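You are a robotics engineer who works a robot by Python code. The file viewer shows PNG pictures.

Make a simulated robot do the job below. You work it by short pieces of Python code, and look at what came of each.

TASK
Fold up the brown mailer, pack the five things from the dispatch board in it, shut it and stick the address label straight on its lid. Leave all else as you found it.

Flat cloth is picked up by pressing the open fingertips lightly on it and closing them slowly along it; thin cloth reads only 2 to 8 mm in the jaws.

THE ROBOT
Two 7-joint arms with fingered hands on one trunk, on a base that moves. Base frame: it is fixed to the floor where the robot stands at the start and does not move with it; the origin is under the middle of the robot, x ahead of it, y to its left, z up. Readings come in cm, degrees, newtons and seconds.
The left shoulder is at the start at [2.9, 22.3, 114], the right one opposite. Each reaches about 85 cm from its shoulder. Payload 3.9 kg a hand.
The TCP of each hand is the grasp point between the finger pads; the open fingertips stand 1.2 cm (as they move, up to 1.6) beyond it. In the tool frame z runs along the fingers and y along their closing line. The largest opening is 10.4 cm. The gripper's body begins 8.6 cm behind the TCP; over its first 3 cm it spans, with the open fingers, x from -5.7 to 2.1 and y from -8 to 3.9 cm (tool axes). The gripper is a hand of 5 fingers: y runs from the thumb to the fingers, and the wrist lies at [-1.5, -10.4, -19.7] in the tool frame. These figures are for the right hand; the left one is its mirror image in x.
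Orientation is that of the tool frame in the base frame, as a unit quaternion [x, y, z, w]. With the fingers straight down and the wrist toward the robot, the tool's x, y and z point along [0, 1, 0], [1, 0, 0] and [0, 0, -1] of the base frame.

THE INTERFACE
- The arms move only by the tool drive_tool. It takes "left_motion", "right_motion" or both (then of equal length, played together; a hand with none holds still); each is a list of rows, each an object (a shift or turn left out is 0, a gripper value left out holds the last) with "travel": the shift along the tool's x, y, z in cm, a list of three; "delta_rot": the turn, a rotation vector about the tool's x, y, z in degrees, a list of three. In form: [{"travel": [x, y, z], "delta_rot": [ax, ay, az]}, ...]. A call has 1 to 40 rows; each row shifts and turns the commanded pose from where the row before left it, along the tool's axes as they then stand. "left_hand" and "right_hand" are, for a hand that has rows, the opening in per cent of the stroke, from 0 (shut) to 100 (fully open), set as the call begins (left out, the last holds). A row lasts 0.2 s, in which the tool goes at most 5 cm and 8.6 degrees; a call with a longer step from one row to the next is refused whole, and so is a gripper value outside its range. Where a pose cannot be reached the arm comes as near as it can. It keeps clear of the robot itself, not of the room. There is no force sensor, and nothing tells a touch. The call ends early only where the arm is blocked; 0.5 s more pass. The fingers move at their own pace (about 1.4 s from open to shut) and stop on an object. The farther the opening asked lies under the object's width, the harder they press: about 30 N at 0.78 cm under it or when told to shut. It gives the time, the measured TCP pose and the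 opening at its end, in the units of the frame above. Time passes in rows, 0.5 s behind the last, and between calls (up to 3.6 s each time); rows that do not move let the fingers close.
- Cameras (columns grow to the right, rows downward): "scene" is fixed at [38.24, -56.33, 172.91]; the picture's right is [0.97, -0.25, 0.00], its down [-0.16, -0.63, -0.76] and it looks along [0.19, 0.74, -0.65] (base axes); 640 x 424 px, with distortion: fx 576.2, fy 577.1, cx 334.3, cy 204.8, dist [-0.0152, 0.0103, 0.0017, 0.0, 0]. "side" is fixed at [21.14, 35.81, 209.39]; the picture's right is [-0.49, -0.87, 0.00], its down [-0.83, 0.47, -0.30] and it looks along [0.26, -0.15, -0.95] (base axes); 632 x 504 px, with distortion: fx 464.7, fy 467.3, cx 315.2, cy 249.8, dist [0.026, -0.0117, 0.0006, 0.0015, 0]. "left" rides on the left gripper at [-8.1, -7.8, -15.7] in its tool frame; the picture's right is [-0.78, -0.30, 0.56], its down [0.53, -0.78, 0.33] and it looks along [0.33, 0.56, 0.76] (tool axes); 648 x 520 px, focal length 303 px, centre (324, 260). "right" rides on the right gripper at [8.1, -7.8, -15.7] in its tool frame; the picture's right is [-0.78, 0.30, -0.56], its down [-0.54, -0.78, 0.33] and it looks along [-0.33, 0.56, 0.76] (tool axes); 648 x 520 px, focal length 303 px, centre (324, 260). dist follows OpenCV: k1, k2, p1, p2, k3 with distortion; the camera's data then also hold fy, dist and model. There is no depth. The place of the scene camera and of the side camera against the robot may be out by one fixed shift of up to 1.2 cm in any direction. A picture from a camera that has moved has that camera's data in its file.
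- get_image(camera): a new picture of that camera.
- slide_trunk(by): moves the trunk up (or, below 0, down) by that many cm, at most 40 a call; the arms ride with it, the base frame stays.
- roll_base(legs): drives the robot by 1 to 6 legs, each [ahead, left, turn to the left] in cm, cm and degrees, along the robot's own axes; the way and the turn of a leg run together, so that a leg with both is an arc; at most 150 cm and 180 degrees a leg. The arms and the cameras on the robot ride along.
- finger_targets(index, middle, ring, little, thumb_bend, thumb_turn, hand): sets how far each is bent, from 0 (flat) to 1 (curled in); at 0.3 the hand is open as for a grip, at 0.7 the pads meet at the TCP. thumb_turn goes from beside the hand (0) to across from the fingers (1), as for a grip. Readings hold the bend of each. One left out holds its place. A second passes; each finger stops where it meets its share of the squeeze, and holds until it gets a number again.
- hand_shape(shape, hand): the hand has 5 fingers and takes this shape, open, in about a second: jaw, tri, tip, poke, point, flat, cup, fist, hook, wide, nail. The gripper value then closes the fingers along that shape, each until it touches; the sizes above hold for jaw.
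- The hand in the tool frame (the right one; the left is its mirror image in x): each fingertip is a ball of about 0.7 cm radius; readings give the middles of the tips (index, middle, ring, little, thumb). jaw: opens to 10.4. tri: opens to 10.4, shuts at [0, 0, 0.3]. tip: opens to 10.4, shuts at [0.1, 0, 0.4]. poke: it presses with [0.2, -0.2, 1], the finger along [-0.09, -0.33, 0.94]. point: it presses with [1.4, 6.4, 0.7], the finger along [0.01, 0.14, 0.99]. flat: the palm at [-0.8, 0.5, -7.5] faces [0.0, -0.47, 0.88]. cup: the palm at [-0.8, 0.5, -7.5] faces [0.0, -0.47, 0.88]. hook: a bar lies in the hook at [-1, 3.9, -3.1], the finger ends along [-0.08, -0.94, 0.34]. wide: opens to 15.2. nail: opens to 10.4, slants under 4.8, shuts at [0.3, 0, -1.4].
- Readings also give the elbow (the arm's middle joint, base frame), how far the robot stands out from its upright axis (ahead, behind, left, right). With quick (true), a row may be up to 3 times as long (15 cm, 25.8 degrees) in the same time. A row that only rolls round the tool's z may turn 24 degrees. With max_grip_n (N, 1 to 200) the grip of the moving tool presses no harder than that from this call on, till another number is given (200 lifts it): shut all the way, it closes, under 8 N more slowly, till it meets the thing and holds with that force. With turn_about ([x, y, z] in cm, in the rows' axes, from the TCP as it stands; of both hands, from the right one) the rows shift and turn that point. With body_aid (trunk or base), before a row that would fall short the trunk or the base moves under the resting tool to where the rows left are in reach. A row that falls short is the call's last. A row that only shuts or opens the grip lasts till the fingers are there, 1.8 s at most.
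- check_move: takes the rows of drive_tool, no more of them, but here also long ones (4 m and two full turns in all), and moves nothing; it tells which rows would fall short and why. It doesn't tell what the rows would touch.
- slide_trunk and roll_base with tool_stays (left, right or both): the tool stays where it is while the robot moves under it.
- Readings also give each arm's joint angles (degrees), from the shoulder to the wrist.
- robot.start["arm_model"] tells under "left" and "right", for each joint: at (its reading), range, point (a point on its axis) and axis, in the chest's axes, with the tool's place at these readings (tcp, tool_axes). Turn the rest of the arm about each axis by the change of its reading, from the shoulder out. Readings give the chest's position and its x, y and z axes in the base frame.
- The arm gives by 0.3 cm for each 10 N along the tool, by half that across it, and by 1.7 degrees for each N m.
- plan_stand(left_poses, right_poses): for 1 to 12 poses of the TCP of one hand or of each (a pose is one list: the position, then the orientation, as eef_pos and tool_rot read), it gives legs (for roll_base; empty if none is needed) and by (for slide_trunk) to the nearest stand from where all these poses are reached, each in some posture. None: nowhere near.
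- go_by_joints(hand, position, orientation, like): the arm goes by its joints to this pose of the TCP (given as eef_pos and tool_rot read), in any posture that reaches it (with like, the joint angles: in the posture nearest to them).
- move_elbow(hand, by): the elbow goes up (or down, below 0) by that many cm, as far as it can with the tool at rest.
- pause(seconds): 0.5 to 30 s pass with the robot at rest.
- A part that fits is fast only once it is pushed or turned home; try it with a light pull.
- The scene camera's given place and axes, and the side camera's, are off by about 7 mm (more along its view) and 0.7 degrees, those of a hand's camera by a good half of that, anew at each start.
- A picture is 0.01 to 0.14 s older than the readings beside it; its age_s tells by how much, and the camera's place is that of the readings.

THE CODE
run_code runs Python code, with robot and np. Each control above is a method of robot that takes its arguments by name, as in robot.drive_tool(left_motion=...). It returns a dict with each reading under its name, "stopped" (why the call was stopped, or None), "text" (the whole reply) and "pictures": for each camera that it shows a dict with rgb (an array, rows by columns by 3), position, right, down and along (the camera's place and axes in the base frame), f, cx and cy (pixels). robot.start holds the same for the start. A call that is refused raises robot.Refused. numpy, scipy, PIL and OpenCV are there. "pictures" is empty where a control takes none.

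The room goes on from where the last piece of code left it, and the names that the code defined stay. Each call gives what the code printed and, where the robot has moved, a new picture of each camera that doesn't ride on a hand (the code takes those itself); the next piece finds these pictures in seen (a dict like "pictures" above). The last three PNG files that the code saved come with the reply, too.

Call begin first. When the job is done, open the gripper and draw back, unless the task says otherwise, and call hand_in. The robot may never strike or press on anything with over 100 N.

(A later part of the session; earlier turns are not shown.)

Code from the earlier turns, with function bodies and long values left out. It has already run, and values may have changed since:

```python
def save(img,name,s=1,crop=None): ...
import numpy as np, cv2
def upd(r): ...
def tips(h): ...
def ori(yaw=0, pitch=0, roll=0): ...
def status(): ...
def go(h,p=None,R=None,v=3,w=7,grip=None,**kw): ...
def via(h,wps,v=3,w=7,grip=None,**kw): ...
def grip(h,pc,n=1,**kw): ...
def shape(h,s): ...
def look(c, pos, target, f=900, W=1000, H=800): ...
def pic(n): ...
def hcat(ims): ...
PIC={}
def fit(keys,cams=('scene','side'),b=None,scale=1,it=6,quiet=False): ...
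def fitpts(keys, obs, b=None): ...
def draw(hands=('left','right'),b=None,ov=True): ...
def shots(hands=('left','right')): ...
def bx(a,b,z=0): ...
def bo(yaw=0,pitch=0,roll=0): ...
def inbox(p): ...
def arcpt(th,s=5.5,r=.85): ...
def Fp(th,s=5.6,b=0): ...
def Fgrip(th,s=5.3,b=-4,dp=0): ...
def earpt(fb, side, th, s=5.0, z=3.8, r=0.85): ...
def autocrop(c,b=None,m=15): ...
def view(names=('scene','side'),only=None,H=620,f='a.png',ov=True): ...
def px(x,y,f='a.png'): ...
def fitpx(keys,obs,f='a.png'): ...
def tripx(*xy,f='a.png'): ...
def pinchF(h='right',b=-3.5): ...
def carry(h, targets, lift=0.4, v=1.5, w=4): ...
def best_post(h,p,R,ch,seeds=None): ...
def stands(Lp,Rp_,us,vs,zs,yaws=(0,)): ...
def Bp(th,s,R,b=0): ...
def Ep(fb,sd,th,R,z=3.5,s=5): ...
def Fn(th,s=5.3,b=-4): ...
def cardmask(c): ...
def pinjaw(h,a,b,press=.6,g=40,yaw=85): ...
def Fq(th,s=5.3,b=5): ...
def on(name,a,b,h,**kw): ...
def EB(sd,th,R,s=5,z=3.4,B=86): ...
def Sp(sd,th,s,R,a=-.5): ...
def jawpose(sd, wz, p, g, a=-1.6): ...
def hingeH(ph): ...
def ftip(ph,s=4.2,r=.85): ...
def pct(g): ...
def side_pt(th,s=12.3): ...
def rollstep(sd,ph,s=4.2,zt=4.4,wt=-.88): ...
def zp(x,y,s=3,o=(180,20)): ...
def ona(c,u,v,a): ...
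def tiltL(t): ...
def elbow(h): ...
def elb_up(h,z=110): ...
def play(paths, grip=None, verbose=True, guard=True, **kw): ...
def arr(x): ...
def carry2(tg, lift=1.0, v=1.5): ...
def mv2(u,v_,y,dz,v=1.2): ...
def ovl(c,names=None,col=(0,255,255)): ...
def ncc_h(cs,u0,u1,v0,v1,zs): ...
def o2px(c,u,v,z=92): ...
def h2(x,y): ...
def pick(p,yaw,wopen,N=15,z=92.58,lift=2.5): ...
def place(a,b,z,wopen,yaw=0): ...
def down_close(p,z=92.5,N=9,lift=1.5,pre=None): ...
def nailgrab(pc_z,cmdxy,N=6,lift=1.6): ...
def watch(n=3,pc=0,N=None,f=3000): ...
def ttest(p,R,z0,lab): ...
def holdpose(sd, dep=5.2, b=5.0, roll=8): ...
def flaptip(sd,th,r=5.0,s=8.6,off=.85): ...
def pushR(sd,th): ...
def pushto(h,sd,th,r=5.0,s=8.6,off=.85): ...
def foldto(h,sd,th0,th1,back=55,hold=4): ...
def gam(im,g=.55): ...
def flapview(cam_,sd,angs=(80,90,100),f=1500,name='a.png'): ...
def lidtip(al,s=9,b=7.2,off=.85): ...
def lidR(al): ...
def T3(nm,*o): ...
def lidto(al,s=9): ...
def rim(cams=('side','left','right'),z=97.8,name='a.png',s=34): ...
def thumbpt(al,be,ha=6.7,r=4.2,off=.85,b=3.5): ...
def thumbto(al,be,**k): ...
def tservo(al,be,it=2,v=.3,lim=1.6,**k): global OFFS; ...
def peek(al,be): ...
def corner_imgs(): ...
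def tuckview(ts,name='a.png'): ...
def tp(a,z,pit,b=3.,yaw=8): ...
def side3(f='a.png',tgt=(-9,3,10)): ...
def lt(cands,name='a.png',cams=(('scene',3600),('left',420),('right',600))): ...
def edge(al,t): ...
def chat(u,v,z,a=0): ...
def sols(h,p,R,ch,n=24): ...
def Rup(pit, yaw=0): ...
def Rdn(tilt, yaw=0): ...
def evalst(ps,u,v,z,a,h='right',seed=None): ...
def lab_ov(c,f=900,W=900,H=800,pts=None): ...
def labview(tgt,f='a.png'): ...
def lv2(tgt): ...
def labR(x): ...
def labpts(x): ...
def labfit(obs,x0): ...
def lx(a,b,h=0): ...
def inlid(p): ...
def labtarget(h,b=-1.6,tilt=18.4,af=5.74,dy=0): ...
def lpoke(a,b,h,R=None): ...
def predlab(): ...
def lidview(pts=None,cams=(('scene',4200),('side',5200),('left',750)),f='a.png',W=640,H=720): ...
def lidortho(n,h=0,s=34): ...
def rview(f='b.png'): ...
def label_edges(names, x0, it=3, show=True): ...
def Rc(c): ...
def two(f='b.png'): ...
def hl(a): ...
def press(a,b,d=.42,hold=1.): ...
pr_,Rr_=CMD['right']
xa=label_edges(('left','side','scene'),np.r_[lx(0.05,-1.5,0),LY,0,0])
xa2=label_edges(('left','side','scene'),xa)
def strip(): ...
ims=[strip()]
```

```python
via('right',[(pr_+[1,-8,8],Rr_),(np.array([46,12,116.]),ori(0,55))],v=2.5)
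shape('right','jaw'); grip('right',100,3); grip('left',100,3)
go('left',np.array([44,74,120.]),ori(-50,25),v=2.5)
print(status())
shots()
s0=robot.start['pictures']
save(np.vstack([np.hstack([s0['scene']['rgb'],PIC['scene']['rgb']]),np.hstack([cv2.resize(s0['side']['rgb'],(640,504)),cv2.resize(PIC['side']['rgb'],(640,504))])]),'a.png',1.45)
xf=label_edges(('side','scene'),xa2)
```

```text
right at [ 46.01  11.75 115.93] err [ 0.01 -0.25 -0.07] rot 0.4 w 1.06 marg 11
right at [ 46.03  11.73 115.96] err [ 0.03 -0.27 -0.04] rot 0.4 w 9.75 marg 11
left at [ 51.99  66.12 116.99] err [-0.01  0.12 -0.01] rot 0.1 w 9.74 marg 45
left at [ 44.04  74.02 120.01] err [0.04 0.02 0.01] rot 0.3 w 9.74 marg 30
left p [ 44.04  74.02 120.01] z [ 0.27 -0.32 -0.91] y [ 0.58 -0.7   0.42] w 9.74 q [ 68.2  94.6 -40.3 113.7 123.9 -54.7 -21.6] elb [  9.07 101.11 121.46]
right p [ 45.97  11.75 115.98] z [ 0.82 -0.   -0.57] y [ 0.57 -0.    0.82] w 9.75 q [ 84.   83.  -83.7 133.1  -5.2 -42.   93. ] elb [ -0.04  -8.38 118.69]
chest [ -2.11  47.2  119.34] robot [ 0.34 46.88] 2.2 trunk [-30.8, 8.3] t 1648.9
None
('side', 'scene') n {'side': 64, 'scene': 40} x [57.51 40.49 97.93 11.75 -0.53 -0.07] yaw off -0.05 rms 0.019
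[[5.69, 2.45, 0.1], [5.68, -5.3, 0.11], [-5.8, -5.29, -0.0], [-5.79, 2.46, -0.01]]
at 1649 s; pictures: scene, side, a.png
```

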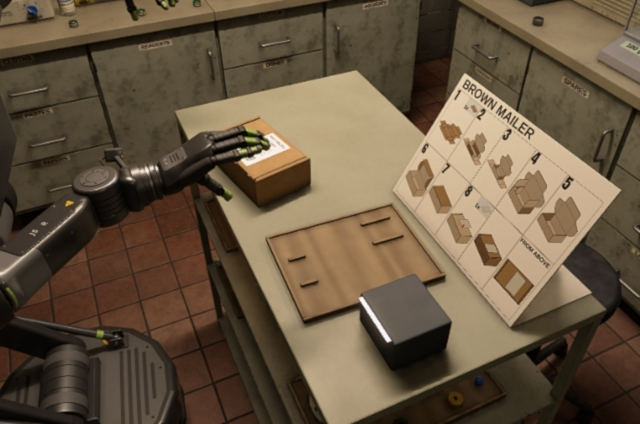

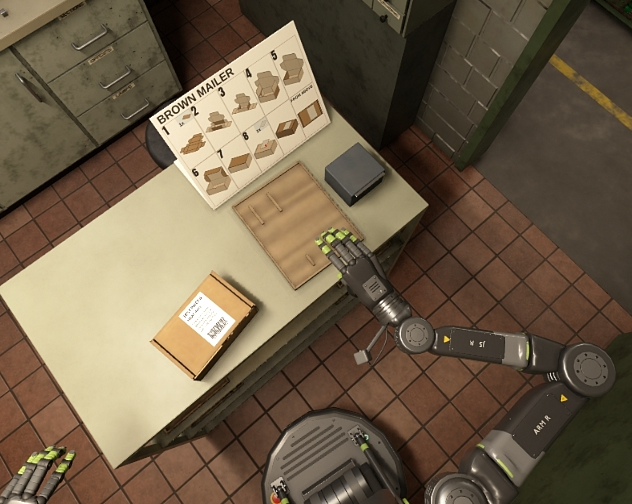

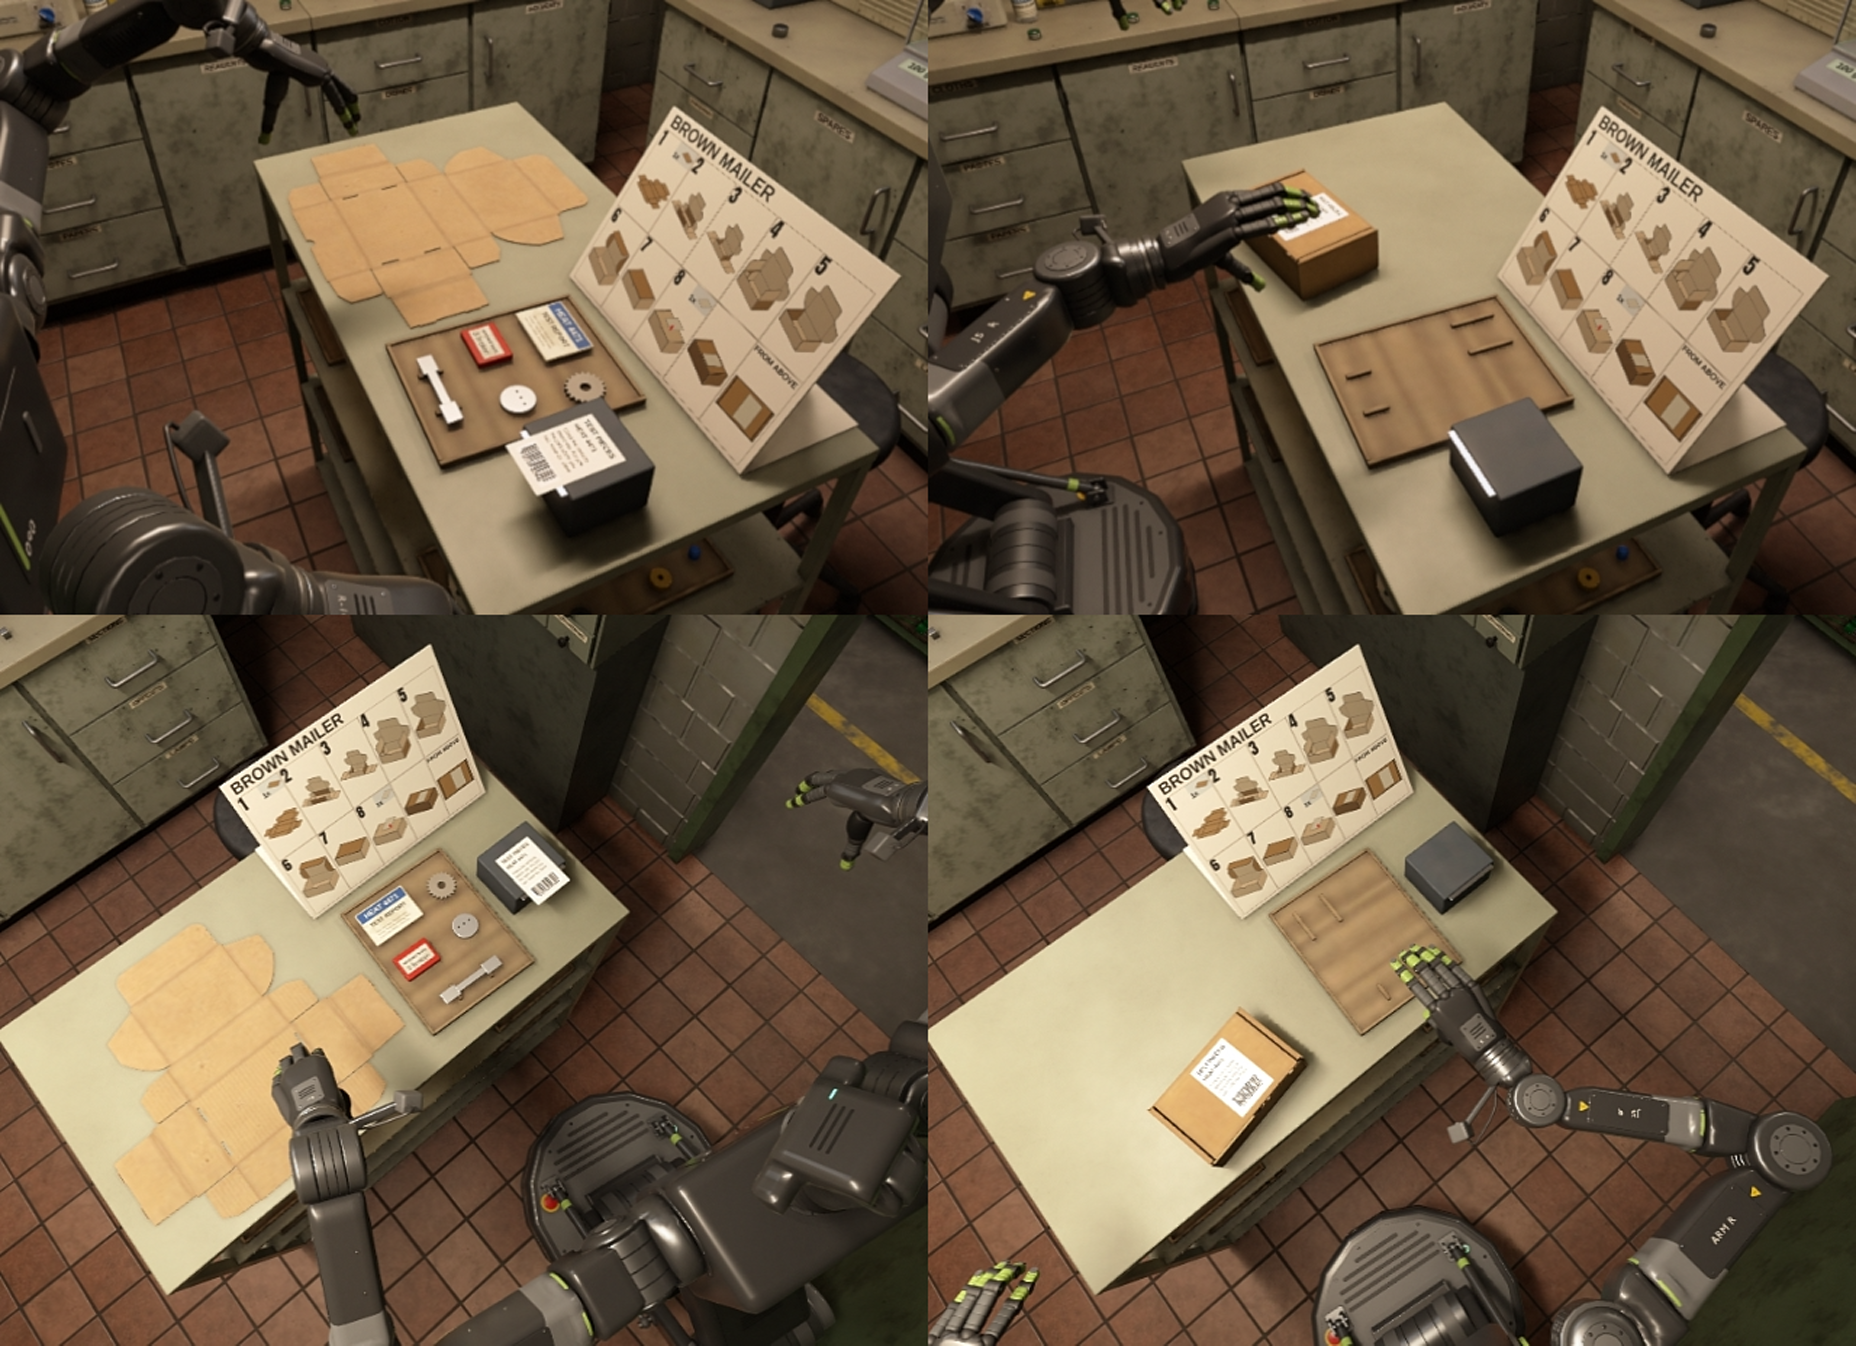

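Request:
hand_in()

```text
Handed in.
```

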